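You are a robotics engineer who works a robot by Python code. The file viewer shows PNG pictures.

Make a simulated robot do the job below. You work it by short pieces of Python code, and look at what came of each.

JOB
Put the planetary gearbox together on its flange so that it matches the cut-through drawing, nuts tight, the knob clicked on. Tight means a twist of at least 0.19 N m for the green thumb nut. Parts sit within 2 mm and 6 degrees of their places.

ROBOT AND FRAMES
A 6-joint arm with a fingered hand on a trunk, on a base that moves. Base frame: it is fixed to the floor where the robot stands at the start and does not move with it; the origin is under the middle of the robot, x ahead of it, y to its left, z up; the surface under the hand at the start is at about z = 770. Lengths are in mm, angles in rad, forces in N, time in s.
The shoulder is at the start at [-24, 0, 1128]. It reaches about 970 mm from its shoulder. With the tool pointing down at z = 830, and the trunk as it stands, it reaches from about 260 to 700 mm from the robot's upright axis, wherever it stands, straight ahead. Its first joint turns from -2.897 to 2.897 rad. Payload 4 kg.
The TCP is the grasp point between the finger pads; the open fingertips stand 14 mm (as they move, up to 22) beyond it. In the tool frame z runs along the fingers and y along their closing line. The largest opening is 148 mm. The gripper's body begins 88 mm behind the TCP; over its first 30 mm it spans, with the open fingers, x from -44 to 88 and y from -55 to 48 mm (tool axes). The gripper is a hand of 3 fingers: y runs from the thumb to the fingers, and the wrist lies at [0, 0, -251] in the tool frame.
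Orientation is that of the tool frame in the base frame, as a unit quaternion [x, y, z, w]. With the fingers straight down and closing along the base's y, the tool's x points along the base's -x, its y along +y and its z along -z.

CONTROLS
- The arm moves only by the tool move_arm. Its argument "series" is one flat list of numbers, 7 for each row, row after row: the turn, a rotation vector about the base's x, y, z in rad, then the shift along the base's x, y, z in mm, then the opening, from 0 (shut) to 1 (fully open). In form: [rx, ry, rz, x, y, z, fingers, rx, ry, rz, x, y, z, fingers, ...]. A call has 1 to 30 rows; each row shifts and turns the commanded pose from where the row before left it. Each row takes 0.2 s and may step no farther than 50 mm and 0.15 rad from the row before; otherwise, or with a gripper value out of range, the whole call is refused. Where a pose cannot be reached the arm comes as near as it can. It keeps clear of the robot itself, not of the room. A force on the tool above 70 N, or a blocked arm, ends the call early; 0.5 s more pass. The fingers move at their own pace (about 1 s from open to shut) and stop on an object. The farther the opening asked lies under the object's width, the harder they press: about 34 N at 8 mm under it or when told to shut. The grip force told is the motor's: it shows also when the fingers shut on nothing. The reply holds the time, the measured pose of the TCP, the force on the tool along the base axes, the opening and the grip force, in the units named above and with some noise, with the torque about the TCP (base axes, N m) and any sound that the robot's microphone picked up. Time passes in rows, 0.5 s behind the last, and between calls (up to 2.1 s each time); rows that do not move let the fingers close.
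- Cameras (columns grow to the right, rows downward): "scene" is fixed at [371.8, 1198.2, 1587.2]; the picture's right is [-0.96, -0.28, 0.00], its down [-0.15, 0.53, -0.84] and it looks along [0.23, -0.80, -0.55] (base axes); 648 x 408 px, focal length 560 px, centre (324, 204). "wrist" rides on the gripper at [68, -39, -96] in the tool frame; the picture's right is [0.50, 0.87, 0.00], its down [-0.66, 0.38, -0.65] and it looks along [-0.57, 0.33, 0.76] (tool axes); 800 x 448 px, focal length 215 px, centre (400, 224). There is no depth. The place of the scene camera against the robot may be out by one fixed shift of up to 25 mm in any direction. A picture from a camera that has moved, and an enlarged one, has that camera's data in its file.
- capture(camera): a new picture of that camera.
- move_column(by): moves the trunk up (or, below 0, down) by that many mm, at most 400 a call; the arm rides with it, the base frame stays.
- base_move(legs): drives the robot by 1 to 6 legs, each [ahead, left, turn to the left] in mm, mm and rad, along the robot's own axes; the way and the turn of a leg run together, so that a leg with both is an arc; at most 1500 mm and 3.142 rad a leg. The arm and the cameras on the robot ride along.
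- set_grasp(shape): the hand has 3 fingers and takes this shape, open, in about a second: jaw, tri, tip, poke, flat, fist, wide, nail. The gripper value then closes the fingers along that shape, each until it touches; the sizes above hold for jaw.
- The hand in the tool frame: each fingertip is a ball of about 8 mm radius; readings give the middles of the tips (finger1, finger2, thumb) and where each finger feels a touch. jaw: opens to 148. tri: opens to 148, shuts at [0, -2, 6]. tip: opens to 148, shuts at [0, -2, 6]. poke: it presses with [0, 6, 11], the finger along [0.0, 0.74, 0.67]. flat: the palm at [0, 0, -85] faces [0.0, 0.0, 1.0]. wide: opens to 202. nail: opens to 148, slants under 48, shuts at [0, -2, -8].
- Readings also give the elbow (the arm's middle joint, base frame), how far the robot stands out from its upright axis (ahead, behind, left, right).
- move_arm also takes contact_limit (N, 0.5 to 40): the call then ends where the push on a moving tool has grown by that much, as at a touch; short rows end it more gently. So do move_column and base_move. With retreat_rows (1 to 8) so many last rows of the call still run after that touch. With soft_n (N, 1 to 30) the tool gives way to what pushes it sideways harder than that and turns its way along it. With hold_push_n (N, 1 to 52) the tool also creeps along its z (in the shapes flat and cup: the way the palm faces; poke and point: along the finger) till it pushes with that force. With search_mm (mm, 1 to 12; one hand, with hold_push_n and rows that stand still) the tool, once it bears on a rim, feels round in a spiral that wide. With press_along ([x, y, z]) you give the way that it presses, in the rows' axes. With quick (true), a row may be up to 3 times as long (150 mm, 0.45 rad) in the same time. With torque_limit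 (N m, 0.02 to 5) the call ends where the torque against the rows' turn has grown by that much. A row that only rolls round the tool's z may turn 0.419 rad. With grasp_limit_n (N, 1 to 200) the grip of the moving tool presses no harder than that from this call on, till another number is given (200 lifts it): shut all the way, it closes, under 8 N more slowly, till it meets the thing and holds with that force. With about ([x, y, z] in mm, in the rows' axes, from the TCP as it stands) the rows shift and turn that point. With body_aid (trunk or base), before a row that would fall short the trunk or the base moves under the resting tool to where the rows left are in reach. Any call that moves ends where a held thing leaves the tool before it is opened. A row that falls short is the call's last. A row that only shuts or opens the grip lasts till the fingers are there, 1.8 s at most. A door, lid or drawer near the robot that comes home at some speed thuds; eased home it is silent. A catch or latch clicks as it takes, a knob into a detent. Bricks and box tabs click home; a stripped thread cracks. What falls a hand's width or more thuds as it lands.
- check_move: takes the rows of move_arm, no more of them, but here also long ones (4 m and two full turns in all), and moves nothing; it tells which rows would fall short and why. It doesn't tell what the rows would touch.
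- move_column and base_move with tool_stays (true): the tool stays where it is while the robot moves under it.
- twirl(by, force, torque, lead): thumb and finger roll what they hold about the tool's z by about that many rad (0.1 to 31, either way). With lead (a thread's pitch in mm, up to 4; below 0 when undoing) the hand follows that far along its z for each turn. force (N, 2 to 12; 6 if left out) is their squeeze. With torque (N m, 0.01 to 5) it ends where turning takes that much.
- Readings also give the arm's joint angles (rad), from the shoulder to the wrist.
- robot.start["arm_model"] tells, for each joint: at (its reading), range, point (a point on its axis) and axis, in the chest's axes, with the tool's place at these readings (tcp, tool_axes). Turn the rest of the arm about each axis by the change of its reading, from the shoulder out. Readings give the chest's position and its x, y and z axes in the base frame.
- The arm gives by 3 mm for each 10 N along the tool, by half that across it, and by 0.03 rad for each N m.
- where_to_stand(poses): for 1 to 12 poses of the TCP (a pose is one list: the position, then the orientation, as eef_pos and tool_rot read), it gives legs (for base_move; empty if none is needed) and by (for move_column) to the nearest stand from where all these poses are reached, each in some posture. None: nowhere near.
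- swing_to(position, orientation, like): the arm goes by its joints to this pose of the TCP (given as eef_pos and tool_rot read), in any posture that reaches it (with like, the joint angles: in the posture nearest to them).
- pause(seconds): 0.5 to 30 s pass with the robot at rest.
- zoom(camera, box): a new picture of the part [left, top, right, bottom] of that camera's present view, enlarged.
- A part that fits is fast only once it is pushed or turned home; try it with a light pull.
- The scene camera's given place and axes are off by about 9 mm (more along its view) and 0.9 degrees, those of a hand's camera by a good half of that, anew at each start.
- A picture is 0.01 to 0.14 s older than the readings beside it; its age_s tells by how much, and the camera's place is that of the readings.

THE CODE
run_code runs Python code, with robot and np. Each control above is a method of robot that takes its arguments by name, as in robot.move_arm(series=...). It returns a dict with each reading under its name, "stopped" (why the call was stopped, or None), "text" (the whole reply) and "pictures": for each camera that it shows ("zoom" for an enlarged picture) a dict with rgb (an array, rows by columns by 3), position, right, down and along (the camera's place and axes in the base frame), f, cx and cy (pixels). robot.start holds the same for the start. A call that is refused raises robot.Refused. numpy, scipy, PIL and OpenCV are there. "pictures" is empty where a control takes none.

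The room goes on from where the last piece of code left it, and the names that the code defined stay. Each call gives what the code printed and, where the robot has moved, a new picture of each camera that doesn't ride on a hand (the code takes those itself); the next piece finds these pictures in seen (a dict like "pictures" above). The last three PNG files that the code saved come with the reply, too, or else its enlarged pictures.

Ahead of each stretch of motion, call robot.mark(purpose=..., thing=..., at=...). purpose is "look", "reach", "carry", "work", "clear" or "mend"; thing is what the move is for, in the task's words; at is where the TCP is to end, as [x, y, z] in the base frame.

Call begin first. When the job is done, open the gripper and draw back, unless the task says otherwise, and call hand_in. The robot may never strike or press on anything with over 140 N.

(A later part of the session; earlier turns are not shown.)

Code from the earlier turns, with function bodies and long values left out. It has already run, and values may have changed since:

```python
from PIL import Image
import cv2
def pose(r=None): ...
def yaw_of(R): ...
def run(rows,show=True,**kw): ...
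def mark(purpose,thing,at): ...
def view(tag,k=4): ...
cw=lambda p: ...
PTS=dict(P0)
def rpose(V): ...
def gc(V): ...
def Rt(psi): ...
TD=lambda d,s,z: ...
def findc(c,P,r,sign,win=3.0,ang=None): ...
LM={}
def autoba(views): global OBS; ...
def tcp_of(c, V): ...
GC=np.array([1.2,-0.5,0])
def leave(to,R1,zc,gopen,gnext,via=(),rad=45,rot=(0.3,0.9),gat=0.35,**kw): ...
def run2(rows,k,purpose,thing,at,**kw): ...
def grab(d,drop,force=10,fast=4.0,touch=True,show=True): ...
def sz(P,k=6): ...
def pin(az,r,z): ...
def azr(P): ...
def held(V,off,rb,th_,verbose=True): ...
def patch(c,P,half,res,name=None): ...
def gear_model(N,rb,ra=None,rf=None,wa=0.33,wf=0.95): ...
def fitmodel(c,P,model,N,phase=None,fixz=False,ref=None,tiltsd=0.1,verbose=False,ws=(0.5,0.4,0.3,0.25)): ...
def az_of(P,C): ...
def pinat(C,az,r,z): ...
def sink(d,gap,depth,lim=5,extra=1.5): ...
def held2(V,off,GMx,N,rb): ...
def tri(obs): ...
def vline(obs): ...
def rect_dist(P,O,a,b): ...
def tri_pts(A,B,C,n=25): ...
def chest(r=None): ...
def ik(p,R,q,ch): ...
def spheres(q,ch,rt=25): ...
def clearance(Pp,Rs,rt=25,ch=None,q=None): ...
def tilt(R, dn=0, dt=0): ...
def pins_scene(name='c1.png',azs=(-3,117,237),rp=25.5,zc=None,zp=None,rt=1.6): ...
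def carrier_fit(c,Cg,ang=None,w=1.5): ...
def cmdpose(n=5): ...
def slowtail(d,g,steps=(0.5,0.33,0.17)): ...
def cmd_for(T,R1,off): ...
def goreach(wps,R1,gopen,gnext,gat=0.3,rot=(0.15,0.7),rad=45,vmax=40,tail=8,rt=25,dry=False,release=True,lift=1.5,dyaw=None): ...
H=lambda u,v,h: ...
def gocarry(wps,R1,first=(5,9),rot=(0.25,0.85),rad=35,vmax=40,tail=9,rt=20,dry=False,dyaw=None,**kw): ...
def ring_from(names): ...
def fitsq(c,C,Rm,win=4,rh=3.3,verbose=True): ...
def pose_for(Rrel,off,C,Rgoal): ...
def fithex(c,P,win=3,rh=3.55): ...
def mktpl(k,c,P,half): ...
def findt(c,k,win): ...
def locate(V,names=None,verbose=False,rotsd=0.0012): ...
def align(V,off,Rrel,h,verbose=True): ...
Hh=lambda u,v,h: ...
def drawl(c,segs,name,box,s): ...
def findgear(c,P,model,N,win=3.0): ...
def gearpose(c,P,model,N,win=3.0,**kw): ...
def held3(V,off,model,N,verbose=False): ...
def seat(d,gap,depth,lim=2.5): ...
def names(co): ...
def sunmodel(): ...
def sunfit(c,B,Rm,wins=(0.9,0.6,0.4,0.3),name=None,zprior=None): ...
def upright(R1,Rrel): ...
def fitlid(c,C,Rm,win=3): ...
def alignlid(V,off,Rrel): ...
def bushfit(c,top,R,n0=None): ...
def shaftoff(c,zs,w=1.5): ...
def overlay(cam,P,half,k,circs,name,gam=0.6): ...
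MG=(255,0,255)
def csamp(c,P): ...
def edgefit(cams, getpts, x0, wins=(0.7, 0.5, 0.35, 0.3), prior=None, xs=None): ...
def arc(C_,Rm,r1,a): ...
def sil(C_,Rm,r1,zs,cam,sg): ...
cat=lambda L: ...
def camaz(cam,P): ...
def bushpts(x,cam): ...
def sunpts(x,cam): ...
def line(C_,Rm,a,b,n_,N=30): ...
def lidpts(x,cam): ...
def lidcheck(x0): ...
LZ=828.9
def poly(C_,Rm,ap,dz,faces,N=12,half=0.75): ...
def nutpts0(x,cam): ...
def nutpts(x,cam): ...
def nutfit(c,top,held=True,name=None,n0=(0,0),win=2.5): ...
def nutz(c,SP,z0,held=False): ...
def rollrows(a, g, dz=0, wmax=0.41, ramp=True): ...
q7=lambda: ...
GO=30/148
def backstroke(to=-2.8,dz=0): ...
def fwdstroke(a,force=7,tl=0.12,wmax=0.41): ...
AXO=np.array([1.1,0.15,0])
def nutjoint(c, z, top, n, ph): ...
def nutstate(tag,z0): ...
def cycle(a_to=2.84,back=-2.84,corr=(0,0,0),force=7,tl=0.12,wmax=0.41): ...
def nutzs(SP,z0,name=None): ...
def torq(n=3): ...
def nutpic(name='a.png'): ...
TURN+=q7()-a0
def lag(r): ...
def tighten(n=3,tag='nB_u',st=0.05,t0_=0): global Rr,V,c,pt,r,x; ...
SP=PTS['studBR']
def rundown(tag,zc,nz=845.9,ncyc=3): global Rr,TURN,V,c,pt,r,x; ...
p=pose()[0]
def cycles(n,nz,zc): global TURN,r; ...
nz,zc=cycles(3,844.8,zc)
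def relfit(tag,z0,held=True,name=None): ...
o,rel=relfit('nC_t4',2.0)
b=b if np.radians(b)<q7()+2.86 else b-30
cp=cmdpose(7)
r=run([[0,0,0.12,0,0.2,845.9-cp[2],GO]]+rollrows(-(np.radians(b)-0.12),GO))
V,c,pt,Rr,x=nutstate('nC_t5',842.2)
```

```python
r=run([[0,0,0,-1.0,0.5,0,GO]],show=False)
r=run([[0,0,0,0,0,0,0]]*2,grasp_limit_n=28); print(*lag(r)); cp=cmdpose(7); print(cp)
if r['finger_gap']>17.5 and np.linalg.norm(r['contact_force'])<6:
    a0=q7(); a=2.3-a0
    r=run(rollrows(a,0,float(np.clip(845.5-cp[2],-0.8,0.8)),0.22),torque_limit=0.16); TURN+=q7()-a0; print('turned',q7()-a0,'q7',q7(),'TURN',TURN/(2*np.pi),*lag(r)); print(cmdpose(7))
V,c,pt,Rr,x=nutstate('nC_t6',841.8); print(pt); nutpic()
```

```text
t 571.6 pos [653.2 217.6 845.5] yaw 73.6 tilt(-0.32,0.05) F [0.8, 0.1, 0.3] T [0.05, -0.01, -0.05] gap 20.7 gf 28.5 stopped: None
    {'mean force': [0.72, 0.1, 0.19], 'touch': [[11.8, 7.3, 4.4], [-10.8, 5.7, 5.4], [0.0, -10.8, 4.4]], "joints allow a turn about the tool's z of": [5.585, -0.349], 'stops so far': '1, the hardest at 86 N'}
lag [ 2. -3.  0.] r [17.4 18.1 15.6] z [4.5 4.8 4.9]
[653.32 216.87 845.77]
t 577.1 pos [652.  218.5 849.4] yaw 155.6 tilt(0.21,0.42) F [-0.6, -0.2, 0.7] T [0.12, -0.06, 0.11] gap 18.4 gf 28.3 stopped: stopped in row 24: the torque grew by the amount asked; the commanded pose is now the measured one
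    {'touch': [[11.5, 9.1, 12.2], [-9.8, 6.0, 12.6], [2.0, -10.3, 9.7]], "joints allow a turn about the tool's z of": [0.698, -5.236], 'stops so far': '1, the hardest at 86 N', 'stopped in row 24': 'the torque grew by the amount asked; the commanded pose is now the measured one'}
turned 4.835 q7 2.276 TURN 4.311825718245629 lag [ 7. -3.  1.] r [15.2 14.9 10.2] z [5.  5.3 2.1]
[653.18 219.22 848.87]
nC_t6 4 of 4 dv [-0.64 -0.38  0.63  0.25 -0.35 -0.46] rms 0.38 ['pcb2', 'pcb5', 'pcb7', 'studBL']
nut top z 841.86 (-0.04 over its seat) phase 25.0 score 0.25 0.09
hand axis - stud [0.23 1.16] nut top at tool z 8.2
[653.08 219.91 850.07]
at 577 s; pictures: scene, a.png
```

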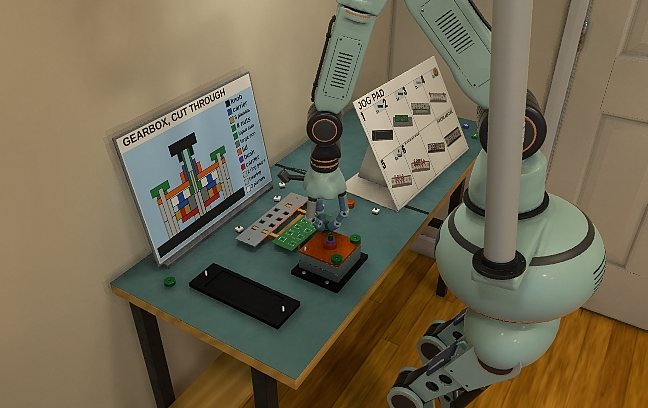

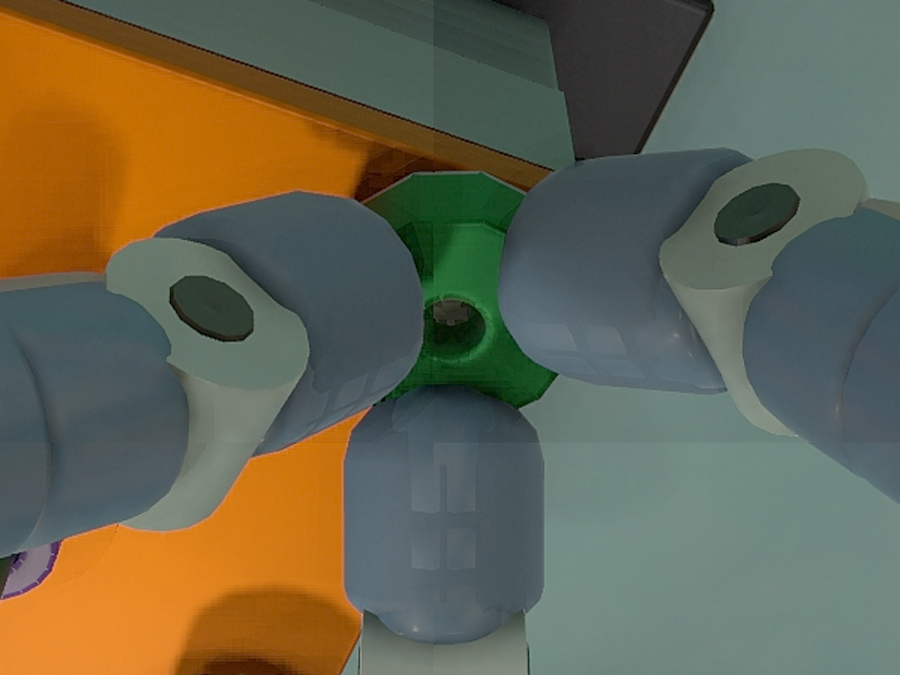

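```python
mark('mend','green thumb nut',[653.4,217.2,845.2])
r=run([[0,0,0,0,0,0,GO]]); cp=cmdpose(7); print(cp)
V,c,pt,Rr,x=nutstate('nC_t7',841.8); rel=(np.degrees(x[1])-camaz(c,SP)+15)%30-15; print(pt,'rel',rel)
e=(pt+Rr@AXO-SP); dd=np.r_[-e[:2],845.0-pt[2]]; print(dd); b=np.radians(60+rel)
if np.linalg.norm(dd[:2])<3 and -6.5<dd[2]<-2.5:
    r=run([[0,0,b/8,*(dd/5*(i<5)),GO] for i in range(8)]); print(cmdpose(7))
    V,c,pt,Rr,x=nutstate('nC_t8',841.8); print(pt,'rel phase %.1f'%((np.degrees(x[1])-camaz(c,SP)+15)%30-15))
nutpic()
```

```text
t 579.0 pos [652.6 218.5 847.6] yaw 155.5 tilt(0.05,0.22) F [0.3, -0.4, -0.2] T [0.01, 0.0, 0.02] gap 30.4 gf 0.1 stopped: None
    {'mean force': [-0.15, -0.46, 0.41], "joints allow a turn about the tool's z of": [0.698, -5.236], 'stops so far': '1, the hardest at 86 N'}
[653.59 219.46 848.58]
nC_t7 4 of 4 dv [-0.26 -0.4   1.26 -0.44  0.05 -0.03] rms 0.31 ['pcb2', 'pcb5', 'pcb7', 'studBL']
nut top z 842.10 (0.20 over its seat) phase 7.4 score 0.45 0.084
hand axis - stud [0.86 1.42] nut top at tool z 6.9
[653.71 220.17 848.96] rel 0.9474480107217502
[-0.86 -1.42 -3.96]
t 580.9 pos [650.8 218.5 843.6] yaw -143.2 tilt(0.11,0.04) F [-0.2, 0.0, -0.4] T [-0.01, 0.03, 0.01] gap 30.4 gf 0.1 stopped: None
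    {"joints allow a turn about the tool's z of": [1.745, -4.189], 'stops so far': '1, the hardest at 86 N'}
[652.06 218.27 844.58]
nC_t8 6 of 6 dv [-0.8  -0.5  -1.    0.39 -0.4   0.03] rms 0.12 ['pcb1', 'pcb2', 'pcb3', 'pcb4', 'pcb5', 'studBR']
nut top z 841.91 (0.01 over its seat) phase 7.3 score 0.48 0.048
hand axis - stud [-0.62  0.3 ] nut top at tool z 2.2
[652.2  217.92 844.07] rel phase -0.1
at 581 s; pictures: scene, a.png
```

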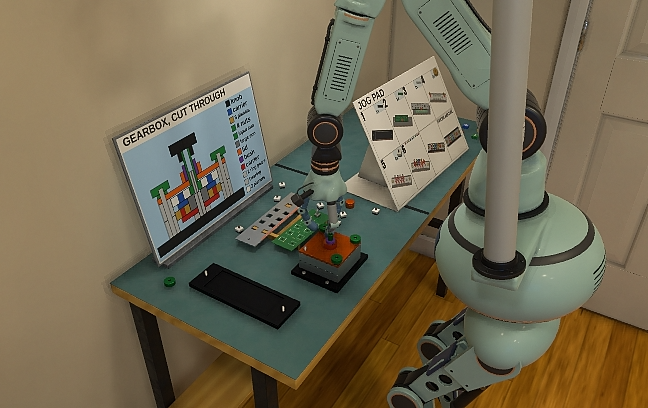

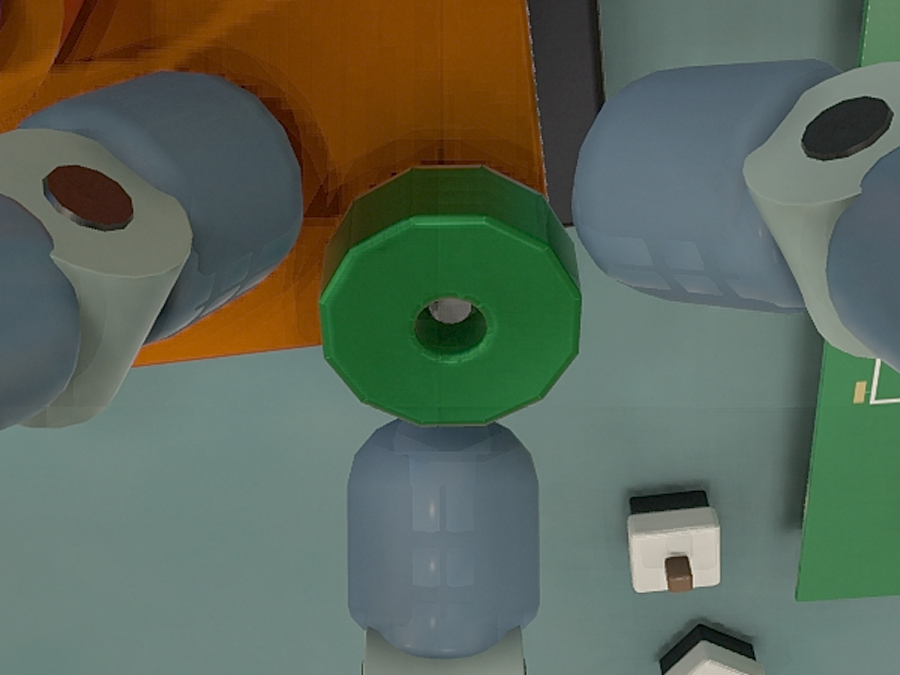

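```python
def firm(tag,steps=6,first=3):
    global V,c,pt,Rr,x,r
    t0_=0
    for i in range(steps):
        r=run([[0,0,-0.055,0,0,0,0]]*(first if i==0 else 3 if t0_<0.2 else 2),torque_limit=max(0.1,0.34-t0_)); print(*lag(r),'q7',q7())
        V,c,pt,Rr,x=nutstate(tag+str(i),841.7); nutpic('abc'[i%3]+'.png'); t1=r['wrist_torque'][2]
        if r['stopped'] or (t1>0.25 and t0_>0.2) or t1>0.29 or t1<t0_-0.06 or r['finger_gap']<17 or abs(r['contact_force'][2])>6 or q7()>2.7: break
        t0_=t1
mark('work','green thumb nut',pose()[0]+[0.5,-0.2,0.85])
r=run([[0,0,0,0.5,-0.2,0.85,GO]],show=False)
r=run([[0,0,0,0,0,0,0]]*2,grasp_limit_n=26); print(*lag(r))
V,c,pt,Rr,x=nutstate('nC_t9',841.8); print(pt)
if r['finger_gap']>17.5 and np.linalg.norm(r['contact_force'])<6 and pt[2]<845.8: firm('nC_f',first=4)
```

```text
t 583.1 pos [652.2 217.2 844.7] yaw -143.4 tilt(0.00,0.00) F [-1.6, 2.6, 0.5] T [0.02, 0.0, 0.0] gap 20.5 gf 25.9 stopped: None
    {'mean force': [-0.01, 0.35, 0.09], 'touch': [[11.0, 5.8, 4.8], [-10.4, 6.3, 4.9], [0.0, -12.6, 6.1]], "joints allow a turn about the tool's z of": [1.745, -4.189], 'stops so far': '1, the hardest at 86 N'}
lag [-2.  0. -1.] r [17.4 17.2 16.1] z [4.5 5.7 5. ]
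nC_t9 6 of 6 dv [-0.27  0.26  1.13  0.66 -0.03  0.6 ] rms 0.15 ['pcb1', 'pcb2', 'pcb3', 'pcb4', 'pcb5', 'studBR']
nut top z 841.76 (-0.14 over its seat) phase 5.9 score 0.44 0.066
hand axis - stud [0.28 0.44] nut top at tool z 2.8
[653.09 218.06 844.6 ]
t 584.3 pos [651.7 217.1 844.8] yaw -155.7 tilt(-0.25,0.06) F [-6.0, -0.7, 0.1] T [0.0, -0.02, 0.17] gap 20.5 gf 26.3 stopped: None
    {'touch': [[12.0, 3.6, 4.5], [-9.5, 7.2, 4.7], [1.3, -12.1, 5.1]], "joints allow a turn about the tool's z of": [1.571, -4.363], 'stops so far': '1, the hardest at 86 N'}
lag [ -9. -10.  -1.] r [17.8 16.3 16.1] z [5.1 5.1 5. ] q7 1.431
nC_f0 7 of 7 dv [-0.78 -0.06 -1.28 -0.09 -1.07  0.17] rms 0.13 ['pcb1', 'pcb2', 'pcb3', 'pcb4', 'pcb5', 'panelR', 'studBL']
nut top z 841.73 (-0.17 over its seat) phase 5.8 score 0.42 0.076
hand axis - stud [-0.14  0.14] nut top at tool z 2.9
t 585.2 pos [652.  216.9 844.6] yaw -164.9 tilt(-0.27,0.31) F [-2.9, 2.7, -0.5] T [0.04, 0.0, 0.23] gap 20.6 gf 26.5 stopped: None
    {'touch': [[10.4, 4.7, 4.7], [-10.0, 6.4, 4.6], [0.6, -12.8, 5.1]], "joints allow a turn about the tool's z of": [1.396, -4.538], 'stops so far': '1, the hardest at 86 N'}
lag [-8. -8. -0.] r [17.5 17.1 17. ] z [5.4 5.2 4.6] q7 1.578
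nC_f1 8 of 8 dv [-0.49 -1.46  3.09 -0.07 -0.64 -0.14] rms 0.20 ['pcb1', 'pcb2', 'pcb3', 'pcb4', 'pcb5', 'pcb7', 'panelR', 'studBL']
nut top z 841.82 (-0.08 over its seat) phase 25.9 score 0.42 0.082
hand axis - stud [ 0.14 -0.06] nut top at tool z 2.7
t 585.9 pos [652.  216.8 844.8] yaw -171.2 tilt(-0.35,0.09) F [-2.2, 3.0, -0.4] T [0.02, 0.0, 0.26] gap 20.8 gf 26.4 stopped: None
    {'touch': [[10.7, 4.8, 5.2], [-9.8, 5.9, 5.7], [1.7, -11.7, 5.0]], "joints allow a turn about the tool's z of": [1.222, -4.712], 'stops so far': '1, the hardest at 86 N'}
lag [-8. -2. -0.] r [17.5 16.2 17. ] z [5.4 4.9 4.6] q7 1.71
nC_f2 7 of 7 dv [ 0.01 -0.26  4.24 -0.47  0.73  0.19] rms 0.14 ['pcb2', 'pcb3', 'pcb4', 'pcb5', 'pcb7', 'panelR', 'studBL']
nut top z 841.53 (-0.37 over its seat) phase 18.3 score 0.42 0.076
hand axis - stud [ 0.07 -0.2 ] nut top at tool z 3.1
at 586 s; pictures: scene, a.png, b.png, c.png
```

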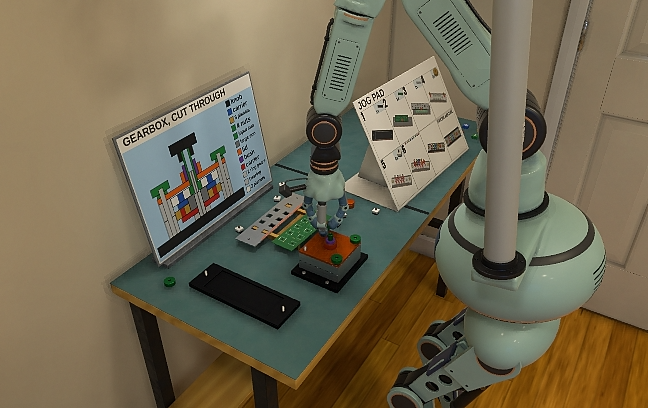

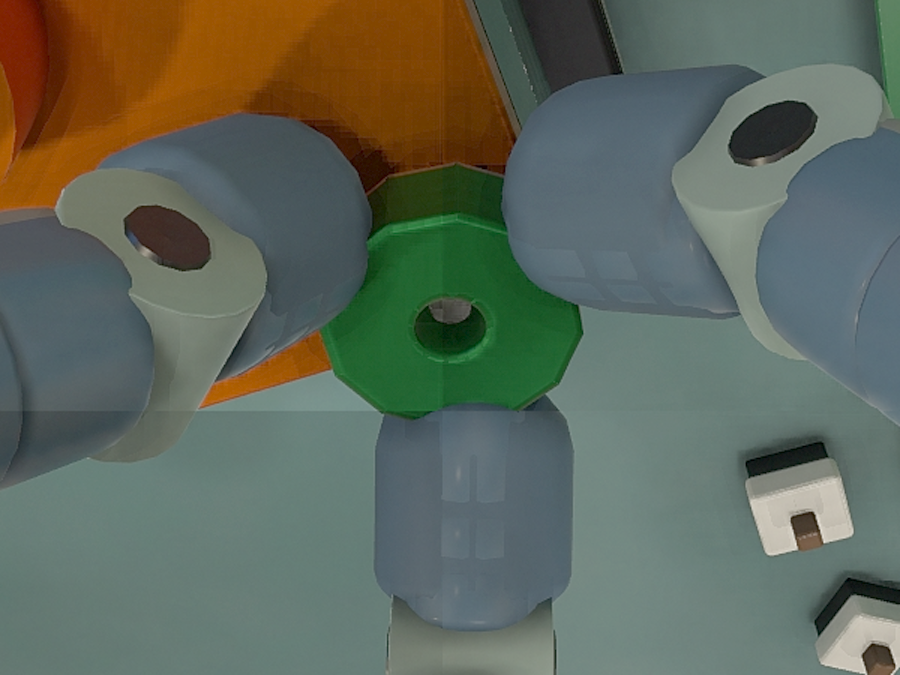

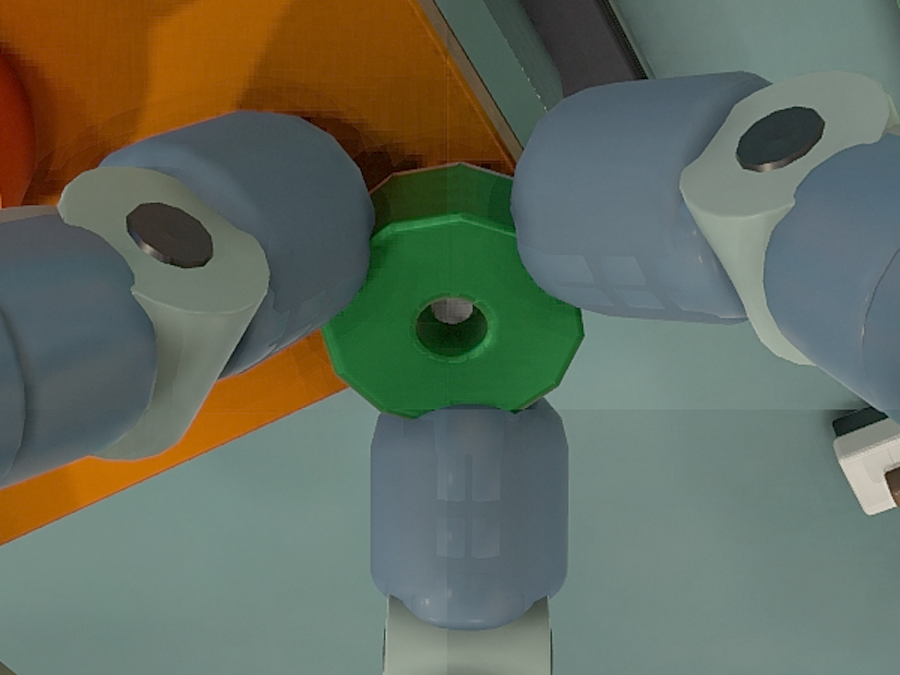

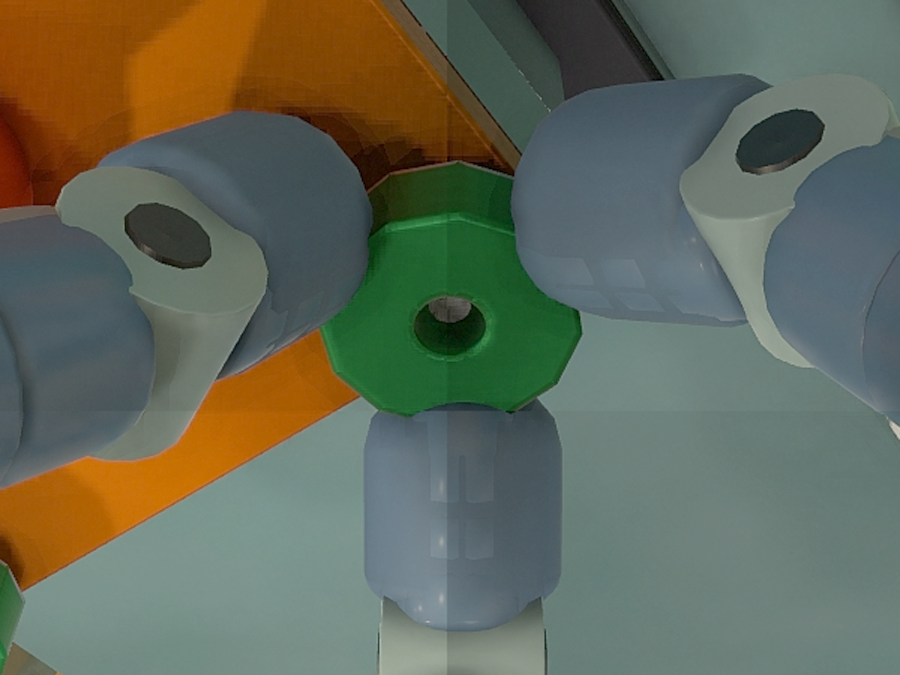

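```python
r=run([[0,0,-0.055,0,0,0,0]]*2,torque_limit=0.12); print(*lag(r)); torq(2)
V,c,pt,Rr,x=nutstate('nC_f3',841.7); nutpic()
z=sz(PTS['nutD'],6); top,n,ph=nutfit(z,PTS['nutD'],held=False,win=2); print(np.degrees(ph)%30)
```

```text
t 586.6 pos [652.1 216.7 844.7] yaw -177.4 tilt(0.11,0.12) F [-1.9, 2.9, 0.0] T [0.02, -0.01, 0.32] gap 21.4 gf 26.4 stopped: None
    {'touch': [[11.1, 5.2, 5.1], [-9.5, 6.1, 5.3], [1.3, -13.4, 5.7]], "joints allow a turn about the tool's z of": [1.222, -4.887], 'stops so far': '1, the hardest at 86 N'}
lag [-3. -2. -0.] r [17.  16.2 17. ] z [5.1 4.9 4.6]
t 587.6 pos [652.2 216.7 844.7] yaw -177.5 tilt(0.11,0.12) F [-1.2, 3.8, 0.1] T [0.04, 0.02, 0.33] gap 21.4 gf 26.0 stopped: None
    {'mean force': [-1.57, 3.56, -0.37], 'touch': [[10.9, 5.8, 4.4], [-11.1, 6.3, 5.0], [1.0, -13.3, 5.1]], 'stops so far': '1, the hardest at 86 N'}
Tz [0.35, 0.33] mean 0.340
nC_f3 5 of 5 dv [-0.62 -0.09  0.02  1.25  0.18 -0.08] rms 0.09 ['pcb3', 'pcb5', 'pcb7', 'panelR', 'studBL']
nut top z 841.79 (-0.11 over its seat) phase 12.9 score 0.42 0.073
hand axis - stud [ 0.26 -0.36] nut top at tool z 2.7
nut top [939.08 427.23 786.99] tilt [0.05 0.3 ] phase 6.4 (to camera -0.1) res 0.057
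6.432526860950318
at 588 s; pictures: scene, a.png
```

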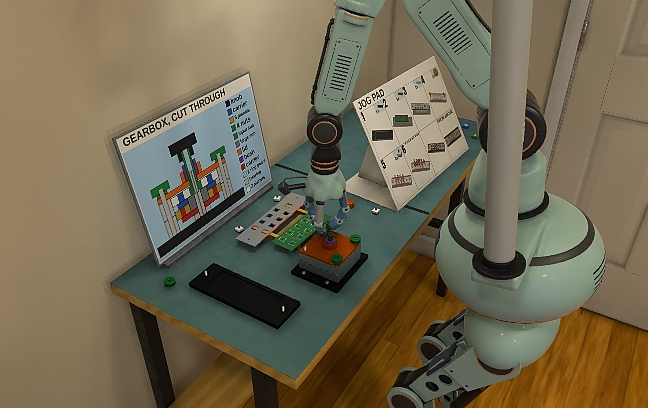

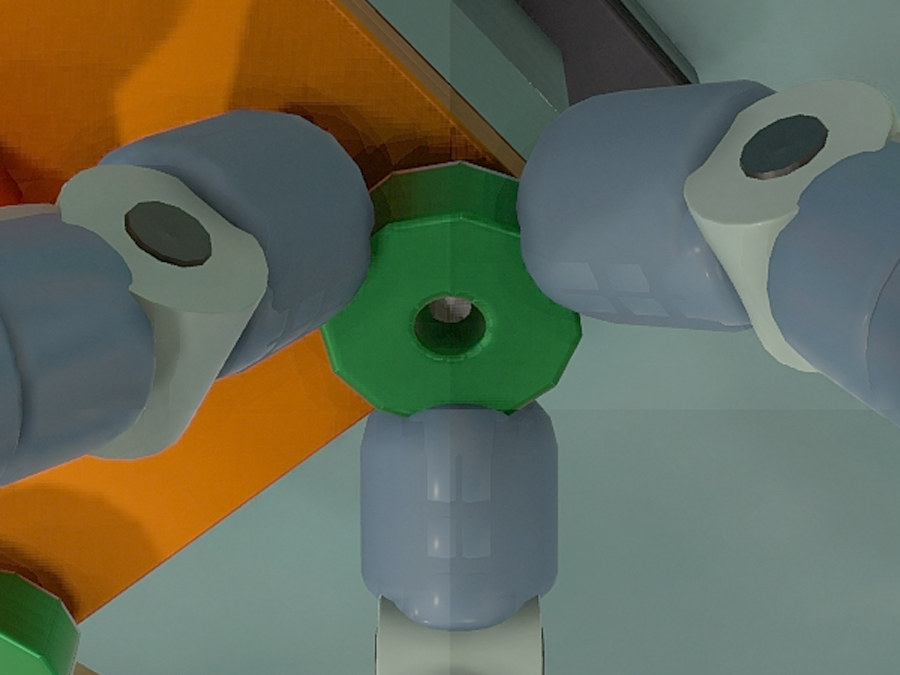

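```python
mark('clear','green thumb nut',pose()[0])
r=run([[0,0,0,0,0,0,34/148]])
R1=Rt(21.5); hv=PTS['nutD']-R1@GC+[-0.8,-0.8,0]; hv[2]=805
al=goreach([[892],TD(335,622,876),hv],R1,34,36,gat=0.3,rot=(0.1,0.9),rad=40,dry=True,dyaw=184)
```

```text
t 588.9 pos [653.2 216.3 847.2] yaw -177.9 tilt(0.11,0.12) F [-0.1, 0.6, -0.6] T [0.02, 0.01, -0.01] gap 34.8 gf 0.1 stopped: None
    {'mean force': [-0.78, 0.93, -1.6], "joints allow a turn about the tool's z of": [1.222, -4.887], 'stops so far': '1, the hardest at 86 N'}
{'card': (187.0, 'finger', 0), 'gusset': (267.5, 'finger', 0), 'wall': (70.5, 'wrist', 32), 'board': (36.5, 'finger', 32)} ikerr 0.0 q min [-0.63  0.36  0.    0.8  -0.19  0.25 -1.28] max [-0.38  1.19  0.    2.33 -0.09  1.06  1.83]
35 [(137.6, 380.3, 847), (137.6, 380.3, 851), (138.0, 380.8, 861), (140.7, 384.1, 875), (147.0, 391.8, 885), (155.6, 402.4, 890), (164.7, 413.5, 890), (173.9, 424.7, 889), (183.0, 435.9, 888), (192.2, 447.1, 888), (201.3, 458.3, 887), (210.4, 469.5, 886), (219.6, 480.7, 885), (228.7, 491.9, 885), (237.9, 503.1, 884), (247.0, 514.2, 883), (256.1, 525.4, 882), (265.3, 536.6, 882), (274.4, 547.8, 881), (283.6, 559.0, 880), (292.7, 570.2, 879), (301.8, 581.4, 879), (311.0, 592.6, 878), (320.0, 603.6, 876), (328.7, 614.2, 871), (336.8, 623.8, 864), (343.8, 632.2, 855), (349.7, 639.2, 843), (355.1, 645.4, 831), (359.6, 650.7, 821), (362.4, 653.9, 815), (363.4, 655.1, 813)]
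at 589 s; pictures: scene
```

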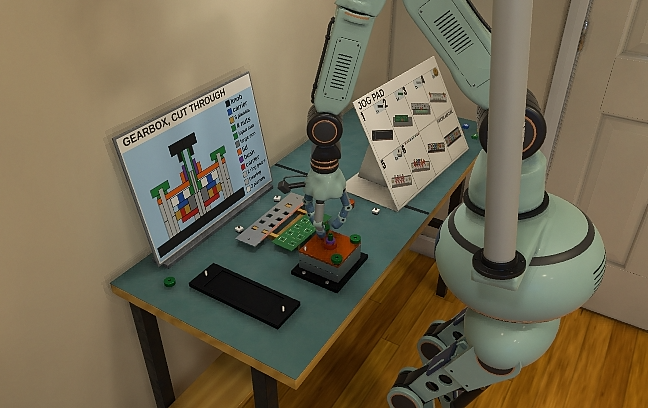

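```python
mark('reach','green thumb nut',hv)
r=run(al[1:])
V=view('nD_hover'); c=cw(V); top,n,ph=nutfit(c,PTS['nutD'],held=False,name='a.png',win=5)
d=top-gc(V); print(d); Image.fromarray(cv2.resize(V['rgb'],(1200,672),interpolation=cv2.INTER_AREA)).save('b.png')
```

```text
t 595.3 pos [935.3 419.9 823.1] yaw 6.1 tilt(0.01,-0.11) F [0.1, -0.3, 0.3] T [-0.01, -0.01, 0.01] gap 36.5 gf 0.2 stopped: None
    {"joints allow a turn about the tool's z of": [4.189, -1.745], 'stops so far': '1, the hardest at 86 N'}
t 596.4 pos [940.8 423.4 805.4] yaw 6.1 tilt(0.01,-0.11) F [0.0, -0.8, 0.4] T [0.0, 0.01, 0.0] gap 36.5 gf 0.0 stopped: None
    {"joints allow a turn about the tool's z of": [4.189, -1.745], 'stops so far': '1, the hardest at 86 N'}
nut top [939.68 423.19 783.57] tilt [0.38 0.21] phase 6.6 (to camera 0.7) res 0.018
[ -1.04  -0.32 -21.77]
at 596 s; pictures: scene, a.png, b.png
```

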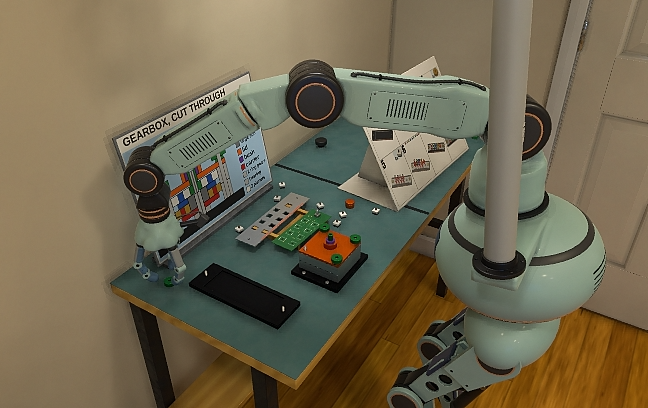

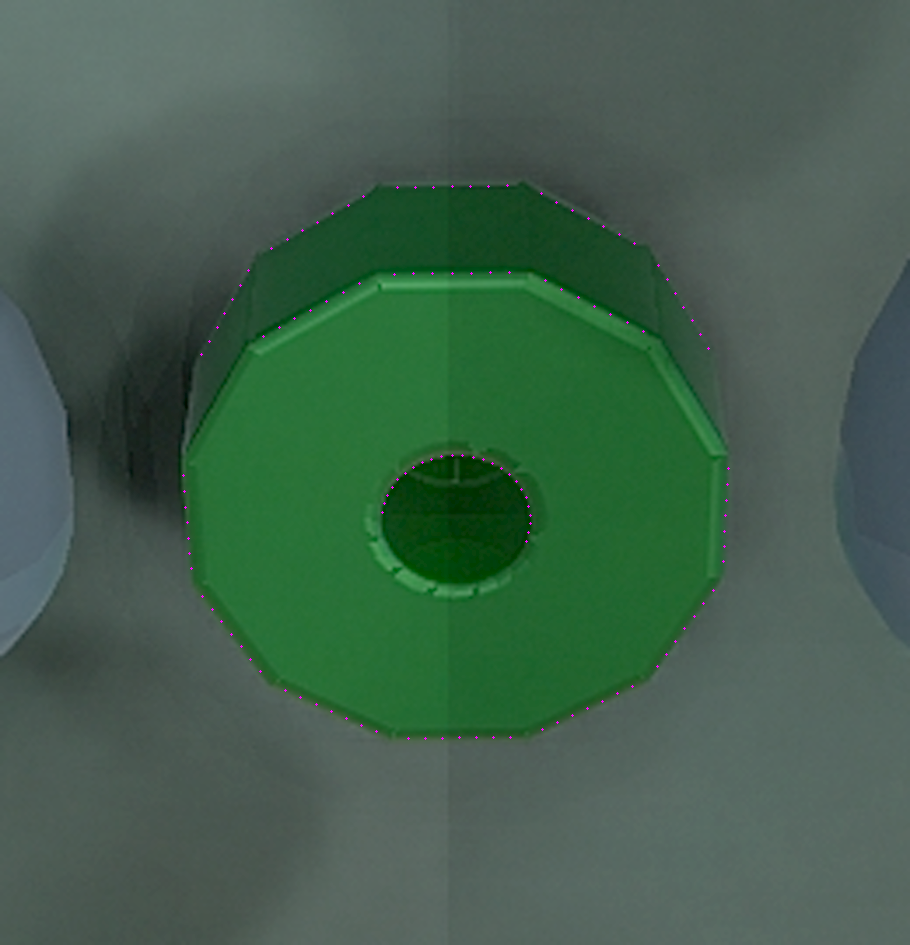

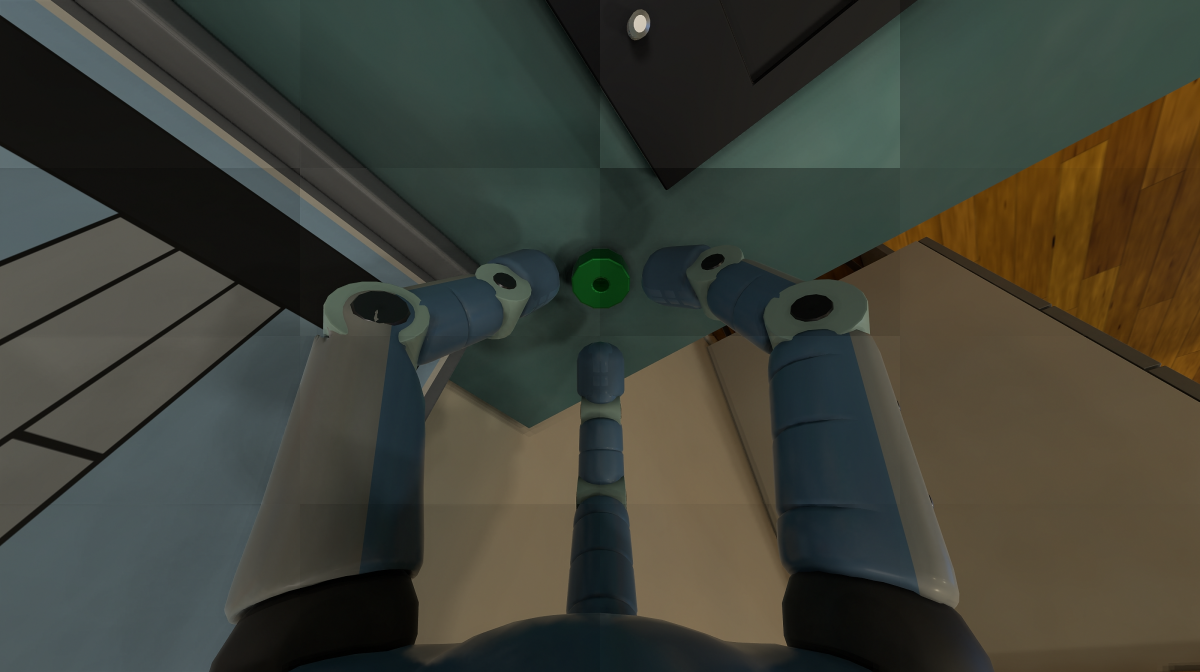

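```python
p,R=pose(); mark('reach','green thumb nut',p+[d[0],d[1],-19.0])
r=grab(d+[0.4,0.3,0],19.0,force=10,touch=False)
if r['grasp_force']<6: r=run([[0,0,0,0,0,0,0]]*2)
V=view('nD_grip'); c=cw(V); top,n,ph=nutfit(c,top,held=True,name='a.png')
p,R=rpose(V); off=R.T@(top-p); nrel=R.T@n; print('off',off,'nrel',nrel)
SP=PTS['studBL']; R1=Rt(60); tgt=SP+[0,0,13+13]-R1@np.array([0.5,0.5,2.8])
al=gocarry([[850],np.r_[p[:2]+0.4*(tgt-p)[:2],886],np.r_[tgt[:2],886],tgt],R1,first=(5,9),rot=(0.3,0.85),rad=40,tail=8,dry=True)
```

```text
t 597.9 pos [940.8 422.2 787.6] yaw 6.2 tilt(0.11,0.01) F [-0.3, 0.2, 0.5] T [-0.03, -0.03, 0.05] gap 36.5 gf 0.1 stopped: None
    {"joints allow a turn about the tool's z of": [4.189, -1.745], 'stops so far': '1, the hardest at 86 N'}
t 599.4 pos [940.9 422.  788. ] yaw 6.2 tilt(0.11,0.01) F [-0.4, -0.1, 0.4] T [0.03, 0.01, 0.03] gap 21.1 gf 10.0 stopped: None
    {'mean force': [-0.03, 0.0, 0.15], 'touch': [[10.9, 6.4, 5.5], [-10.9, 5.8, 4.0], [0.1, -10.8, 5.0]], "joints allow a turn about the tool's z of": [4.189, -1.745], 'stops so far': '1, the hardest at 86 N'}
[[10.9, 6.4, 5.5], [-10.9, 5.8, 4.0], [0.1, -10.8, 5.0]] [[16.1, 8.8, 4.8], [-15.8, 9.3, 5.4], [-0.2, -15.9, 5.7]]
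nut top [940.08 423.81 784.98] tilt [-0.61  0.81] phase 6.1 (to camera -0.4) res 0.025
off [1.47 0.88 2.31] nrel [ 0.    0.01 -1.  ]
{'card': (220.0, 'camera', 13), 'gusset': (300.0, 'camera', 13), 'wall': (72.0, 'wrist', 0), 'board': (37.1, 'finger', 0)} ikerr 0.0 q min [-0.63  0.42  0.    0.81 -0.19  0.38 -1.9 ] max [-0.57  1.19  0.    2.2  -0.09  1.05 -1.26]
17 [(362.3, 654.7, 801), (362.3, 654.7, 812), (358.2, 651.1, 836), (338.3, 633.7, 859), (312.5, 611.2, 870), (286.5, 588.5, 880), (259.7, 565.3, 885), (232.6, 541.8, 886), (205.5, 518.4, 886), (178.3, 494.9, 886), (155.3, 475.0, 885), (141.9, 463.4, 880), (139.9, 461.7, 875)]
at 599 s; pictures: scene, a.png
```

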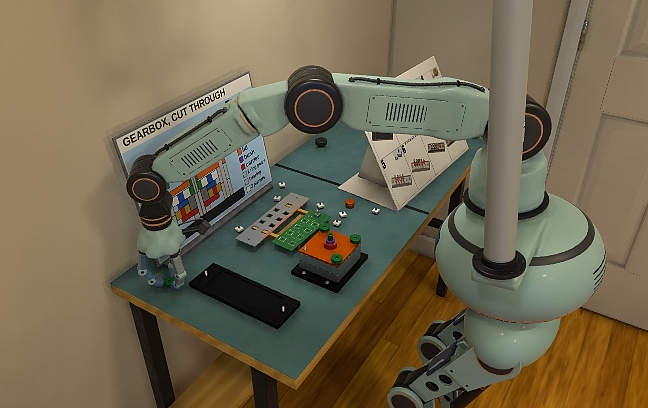

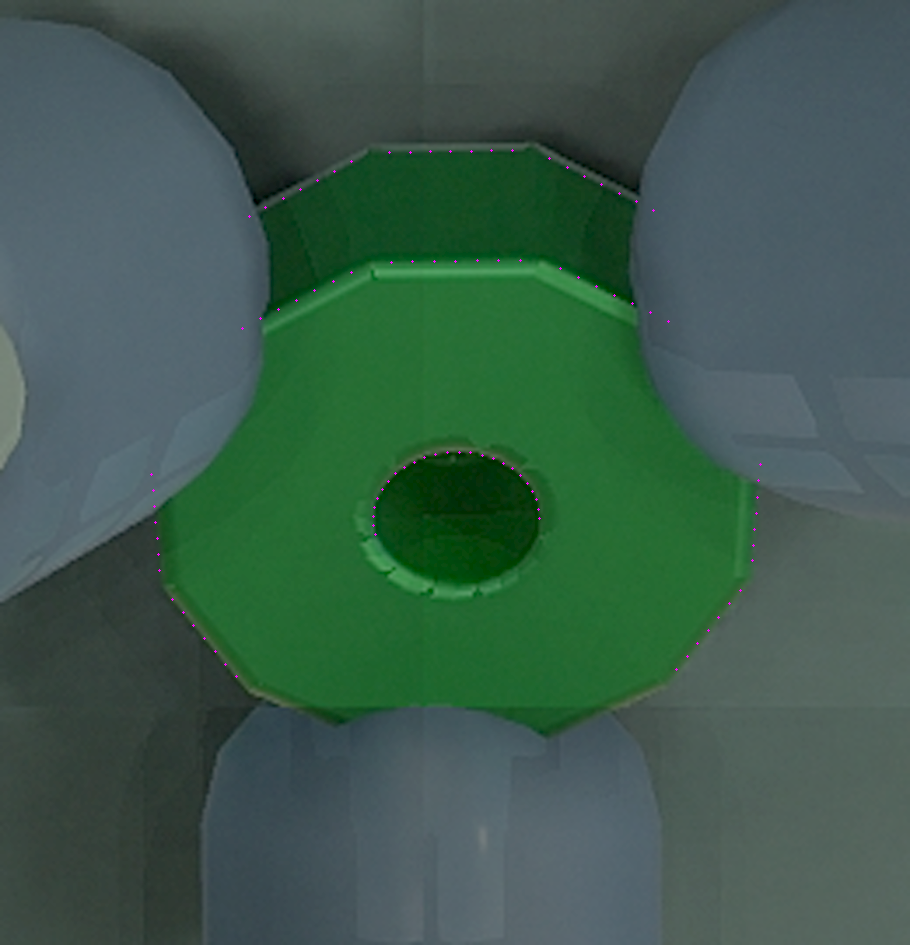

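```python
LM.pop('studBR',None)
mark('carry','green thumb nut',tgt)
r=run(al)
V=view('nD_over'); c,good=locate(V,verbose=True); pt,Rr=tcp_of(c,V)
top,n,ph=nutfit(c,pt+Rr@off,held=True,name='a.png'); print('stud - nut bottom',SP-(top-13*n))
z=sz(SP,6); t2=nutjoint(c,z,top,n,ph); print(t2, SP-(t2-13*n))
overlay(z,SP+[0,0,15],(70,60),7,[(t2,n,3.4,MG),(t2,n,12.2,MG),(t2-9*n,n,12.2,MG),(SP,[0,0,1],1.98,MG)],'b.png')
overlay(c,SP+[0,0,-4],(60,60),6,[(SP,[0,0,1],1.98,MG),(SP-[0,0,1],[0,0,1],3.0,MG),(np.r_[SP[:2],LZ],[0,0,1],3.0,(0,255,255))],'c.png')
```

```text
t 603.1 pos [675.6 294.9 866.5] yaw 45.0 tilt(0.02,0.26) F [0.1, -0.2, -0.5] T [-0.02, -0.01, 0.01] gap 21.1 gf 9.7 stopped: None
    {'touch': [[10.7, 7.3, 5.2], [-11.4, 6.3, 5.7], [-0.5, -11.6, 5.3]], "joints allow a turn about the tool's z of": [4.887, -1.047], 'stops so far': '1, the hardest at 86 N'}
nD_over 5 of 5 dv [ 0.32 -0.53  1.57  0.43  0.49  1.29] rms 0.24 ['pcb1', 'pcb2', 'pcb3', 'pcb4', 'panelL']
nut top [675.83 296.24 865.61] tilt [0.17 0.47] phase 15.0 (to camera -0.9) res 0.026
stud - nut bottom [ -0.72  -0.82 -14.65]
bore fit (3.44, 0.75, 0.021) along ray 2.08 resid px [-0.41 -0.13]
[676.14 297.46 863.95] [ -1.03  -2.05 -12.99]
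at 603 s; pictures: scene, a.png, b.png, c.png
```

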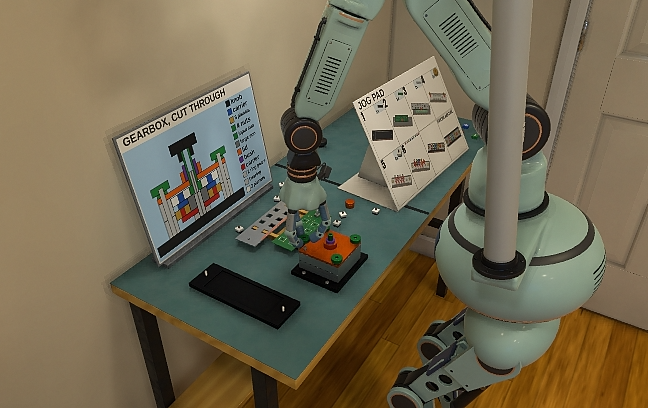

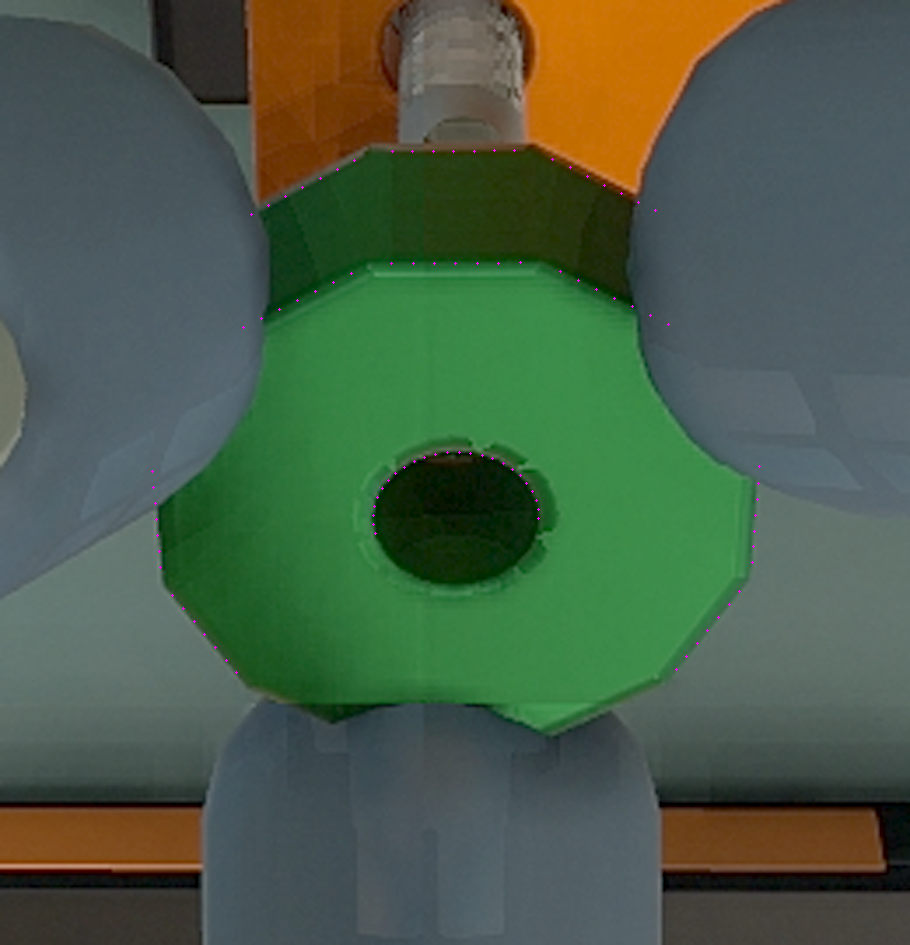

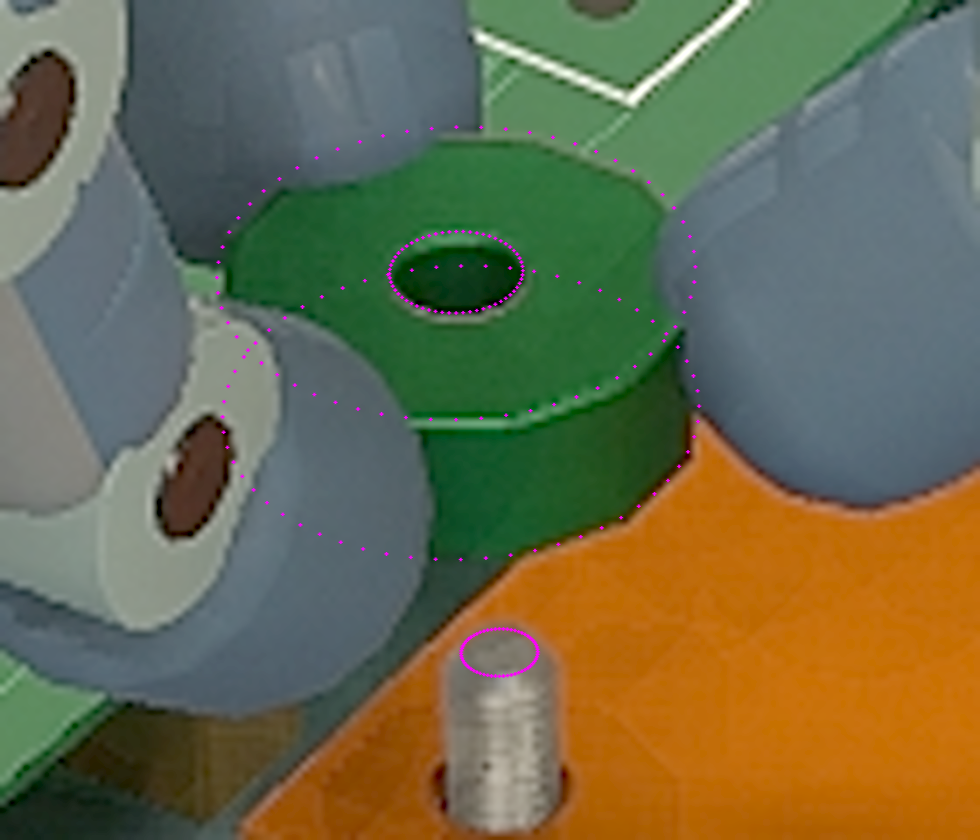

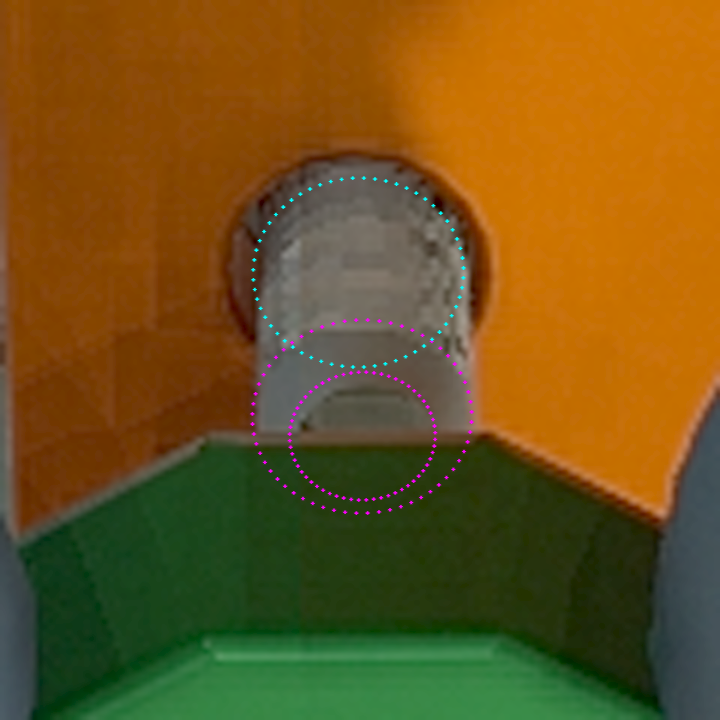

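```python
print(pt); p=pose()[0]; mark('carry','green thumb nut',p+[-1.1,-1.8,-18.2])
rows=[[0,0,0,-0.6,-1.0,-4,0],[0,0,0,-0.5,-0.8,-4,0],[0,0,0,0,0,-3,0]]+[[0,0,0,0,0,-1.45,0]]*5
r=run(rows,contact_limit=3.0)
V=view('nD_down'); c,good=locate(V,verbose=True); pt,Rr=tcp_of(c,V)
top,n,ph=nutfit(c,pt+Rr@off,held=True,name='a.png'); z=sz(SP,6); t2=nutjoint(c,z,top,n,ph); print(pt,t2,'stud - nut bottom',SP-(t2-13*n),cmdpose(5))
overlay(z,SP+[0,0,5],(70,50),7,[(t2,n,3.4,MG),(t2,n,12.2,MG),(SP,[0,0,1],1.98,MG)],'b.png')
```

```text
[677.43 296.45 867.98]
t 605.4 pos [674.7 293.2 849.6] yaw 45.0 tilt(0.02,0.26) F [0.3, -1.0, 0.5] T [-0.02, -0.01, -0.02] gap 21.6 gf 10.2 stopped: stopped in row 8: the force on the tool changed by as much as was asked; the commanded pose now lies on the row's line, as far along as the tool got
    {'touch': [[9.9, 6.3, 5.1], [-12.0, 5.9, 5.8], [-0.2, -10.8, 4.8]], "joints allow a turn about the tool's z of": [4.887, -1.047], 'stops so far': '1, the hardest at 86 N', 'stopped in row 8': "the force on the tool changed by as much as was asked; the commanded pose now lies on the row's line, as far along as the tool got"}
nD_down 5 of 5 dv [ 0.36 -0.2   1.06  1.11  0.63 -0.43] rms 0.22 ['pcb1', 'pcb2', 'pcb3', 'pcb4', 'panelL']
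nut top [674.6  294.38 847.91] tilt [0.31 0.89] phase 13.5 (to camera -1.7) res 0.027
bore fit (3.31, 0.83, 0.03) along ray 2.04 resid px [0.03 0.01]
[675.59 294.69 850.12] [674.92 295.58 846.3 ] stud - nut bottom [ 0.22 -0.07  4.66] [675.05 293.51 849.36]
at 605 s; pictures: scene, a.png, b.png
```

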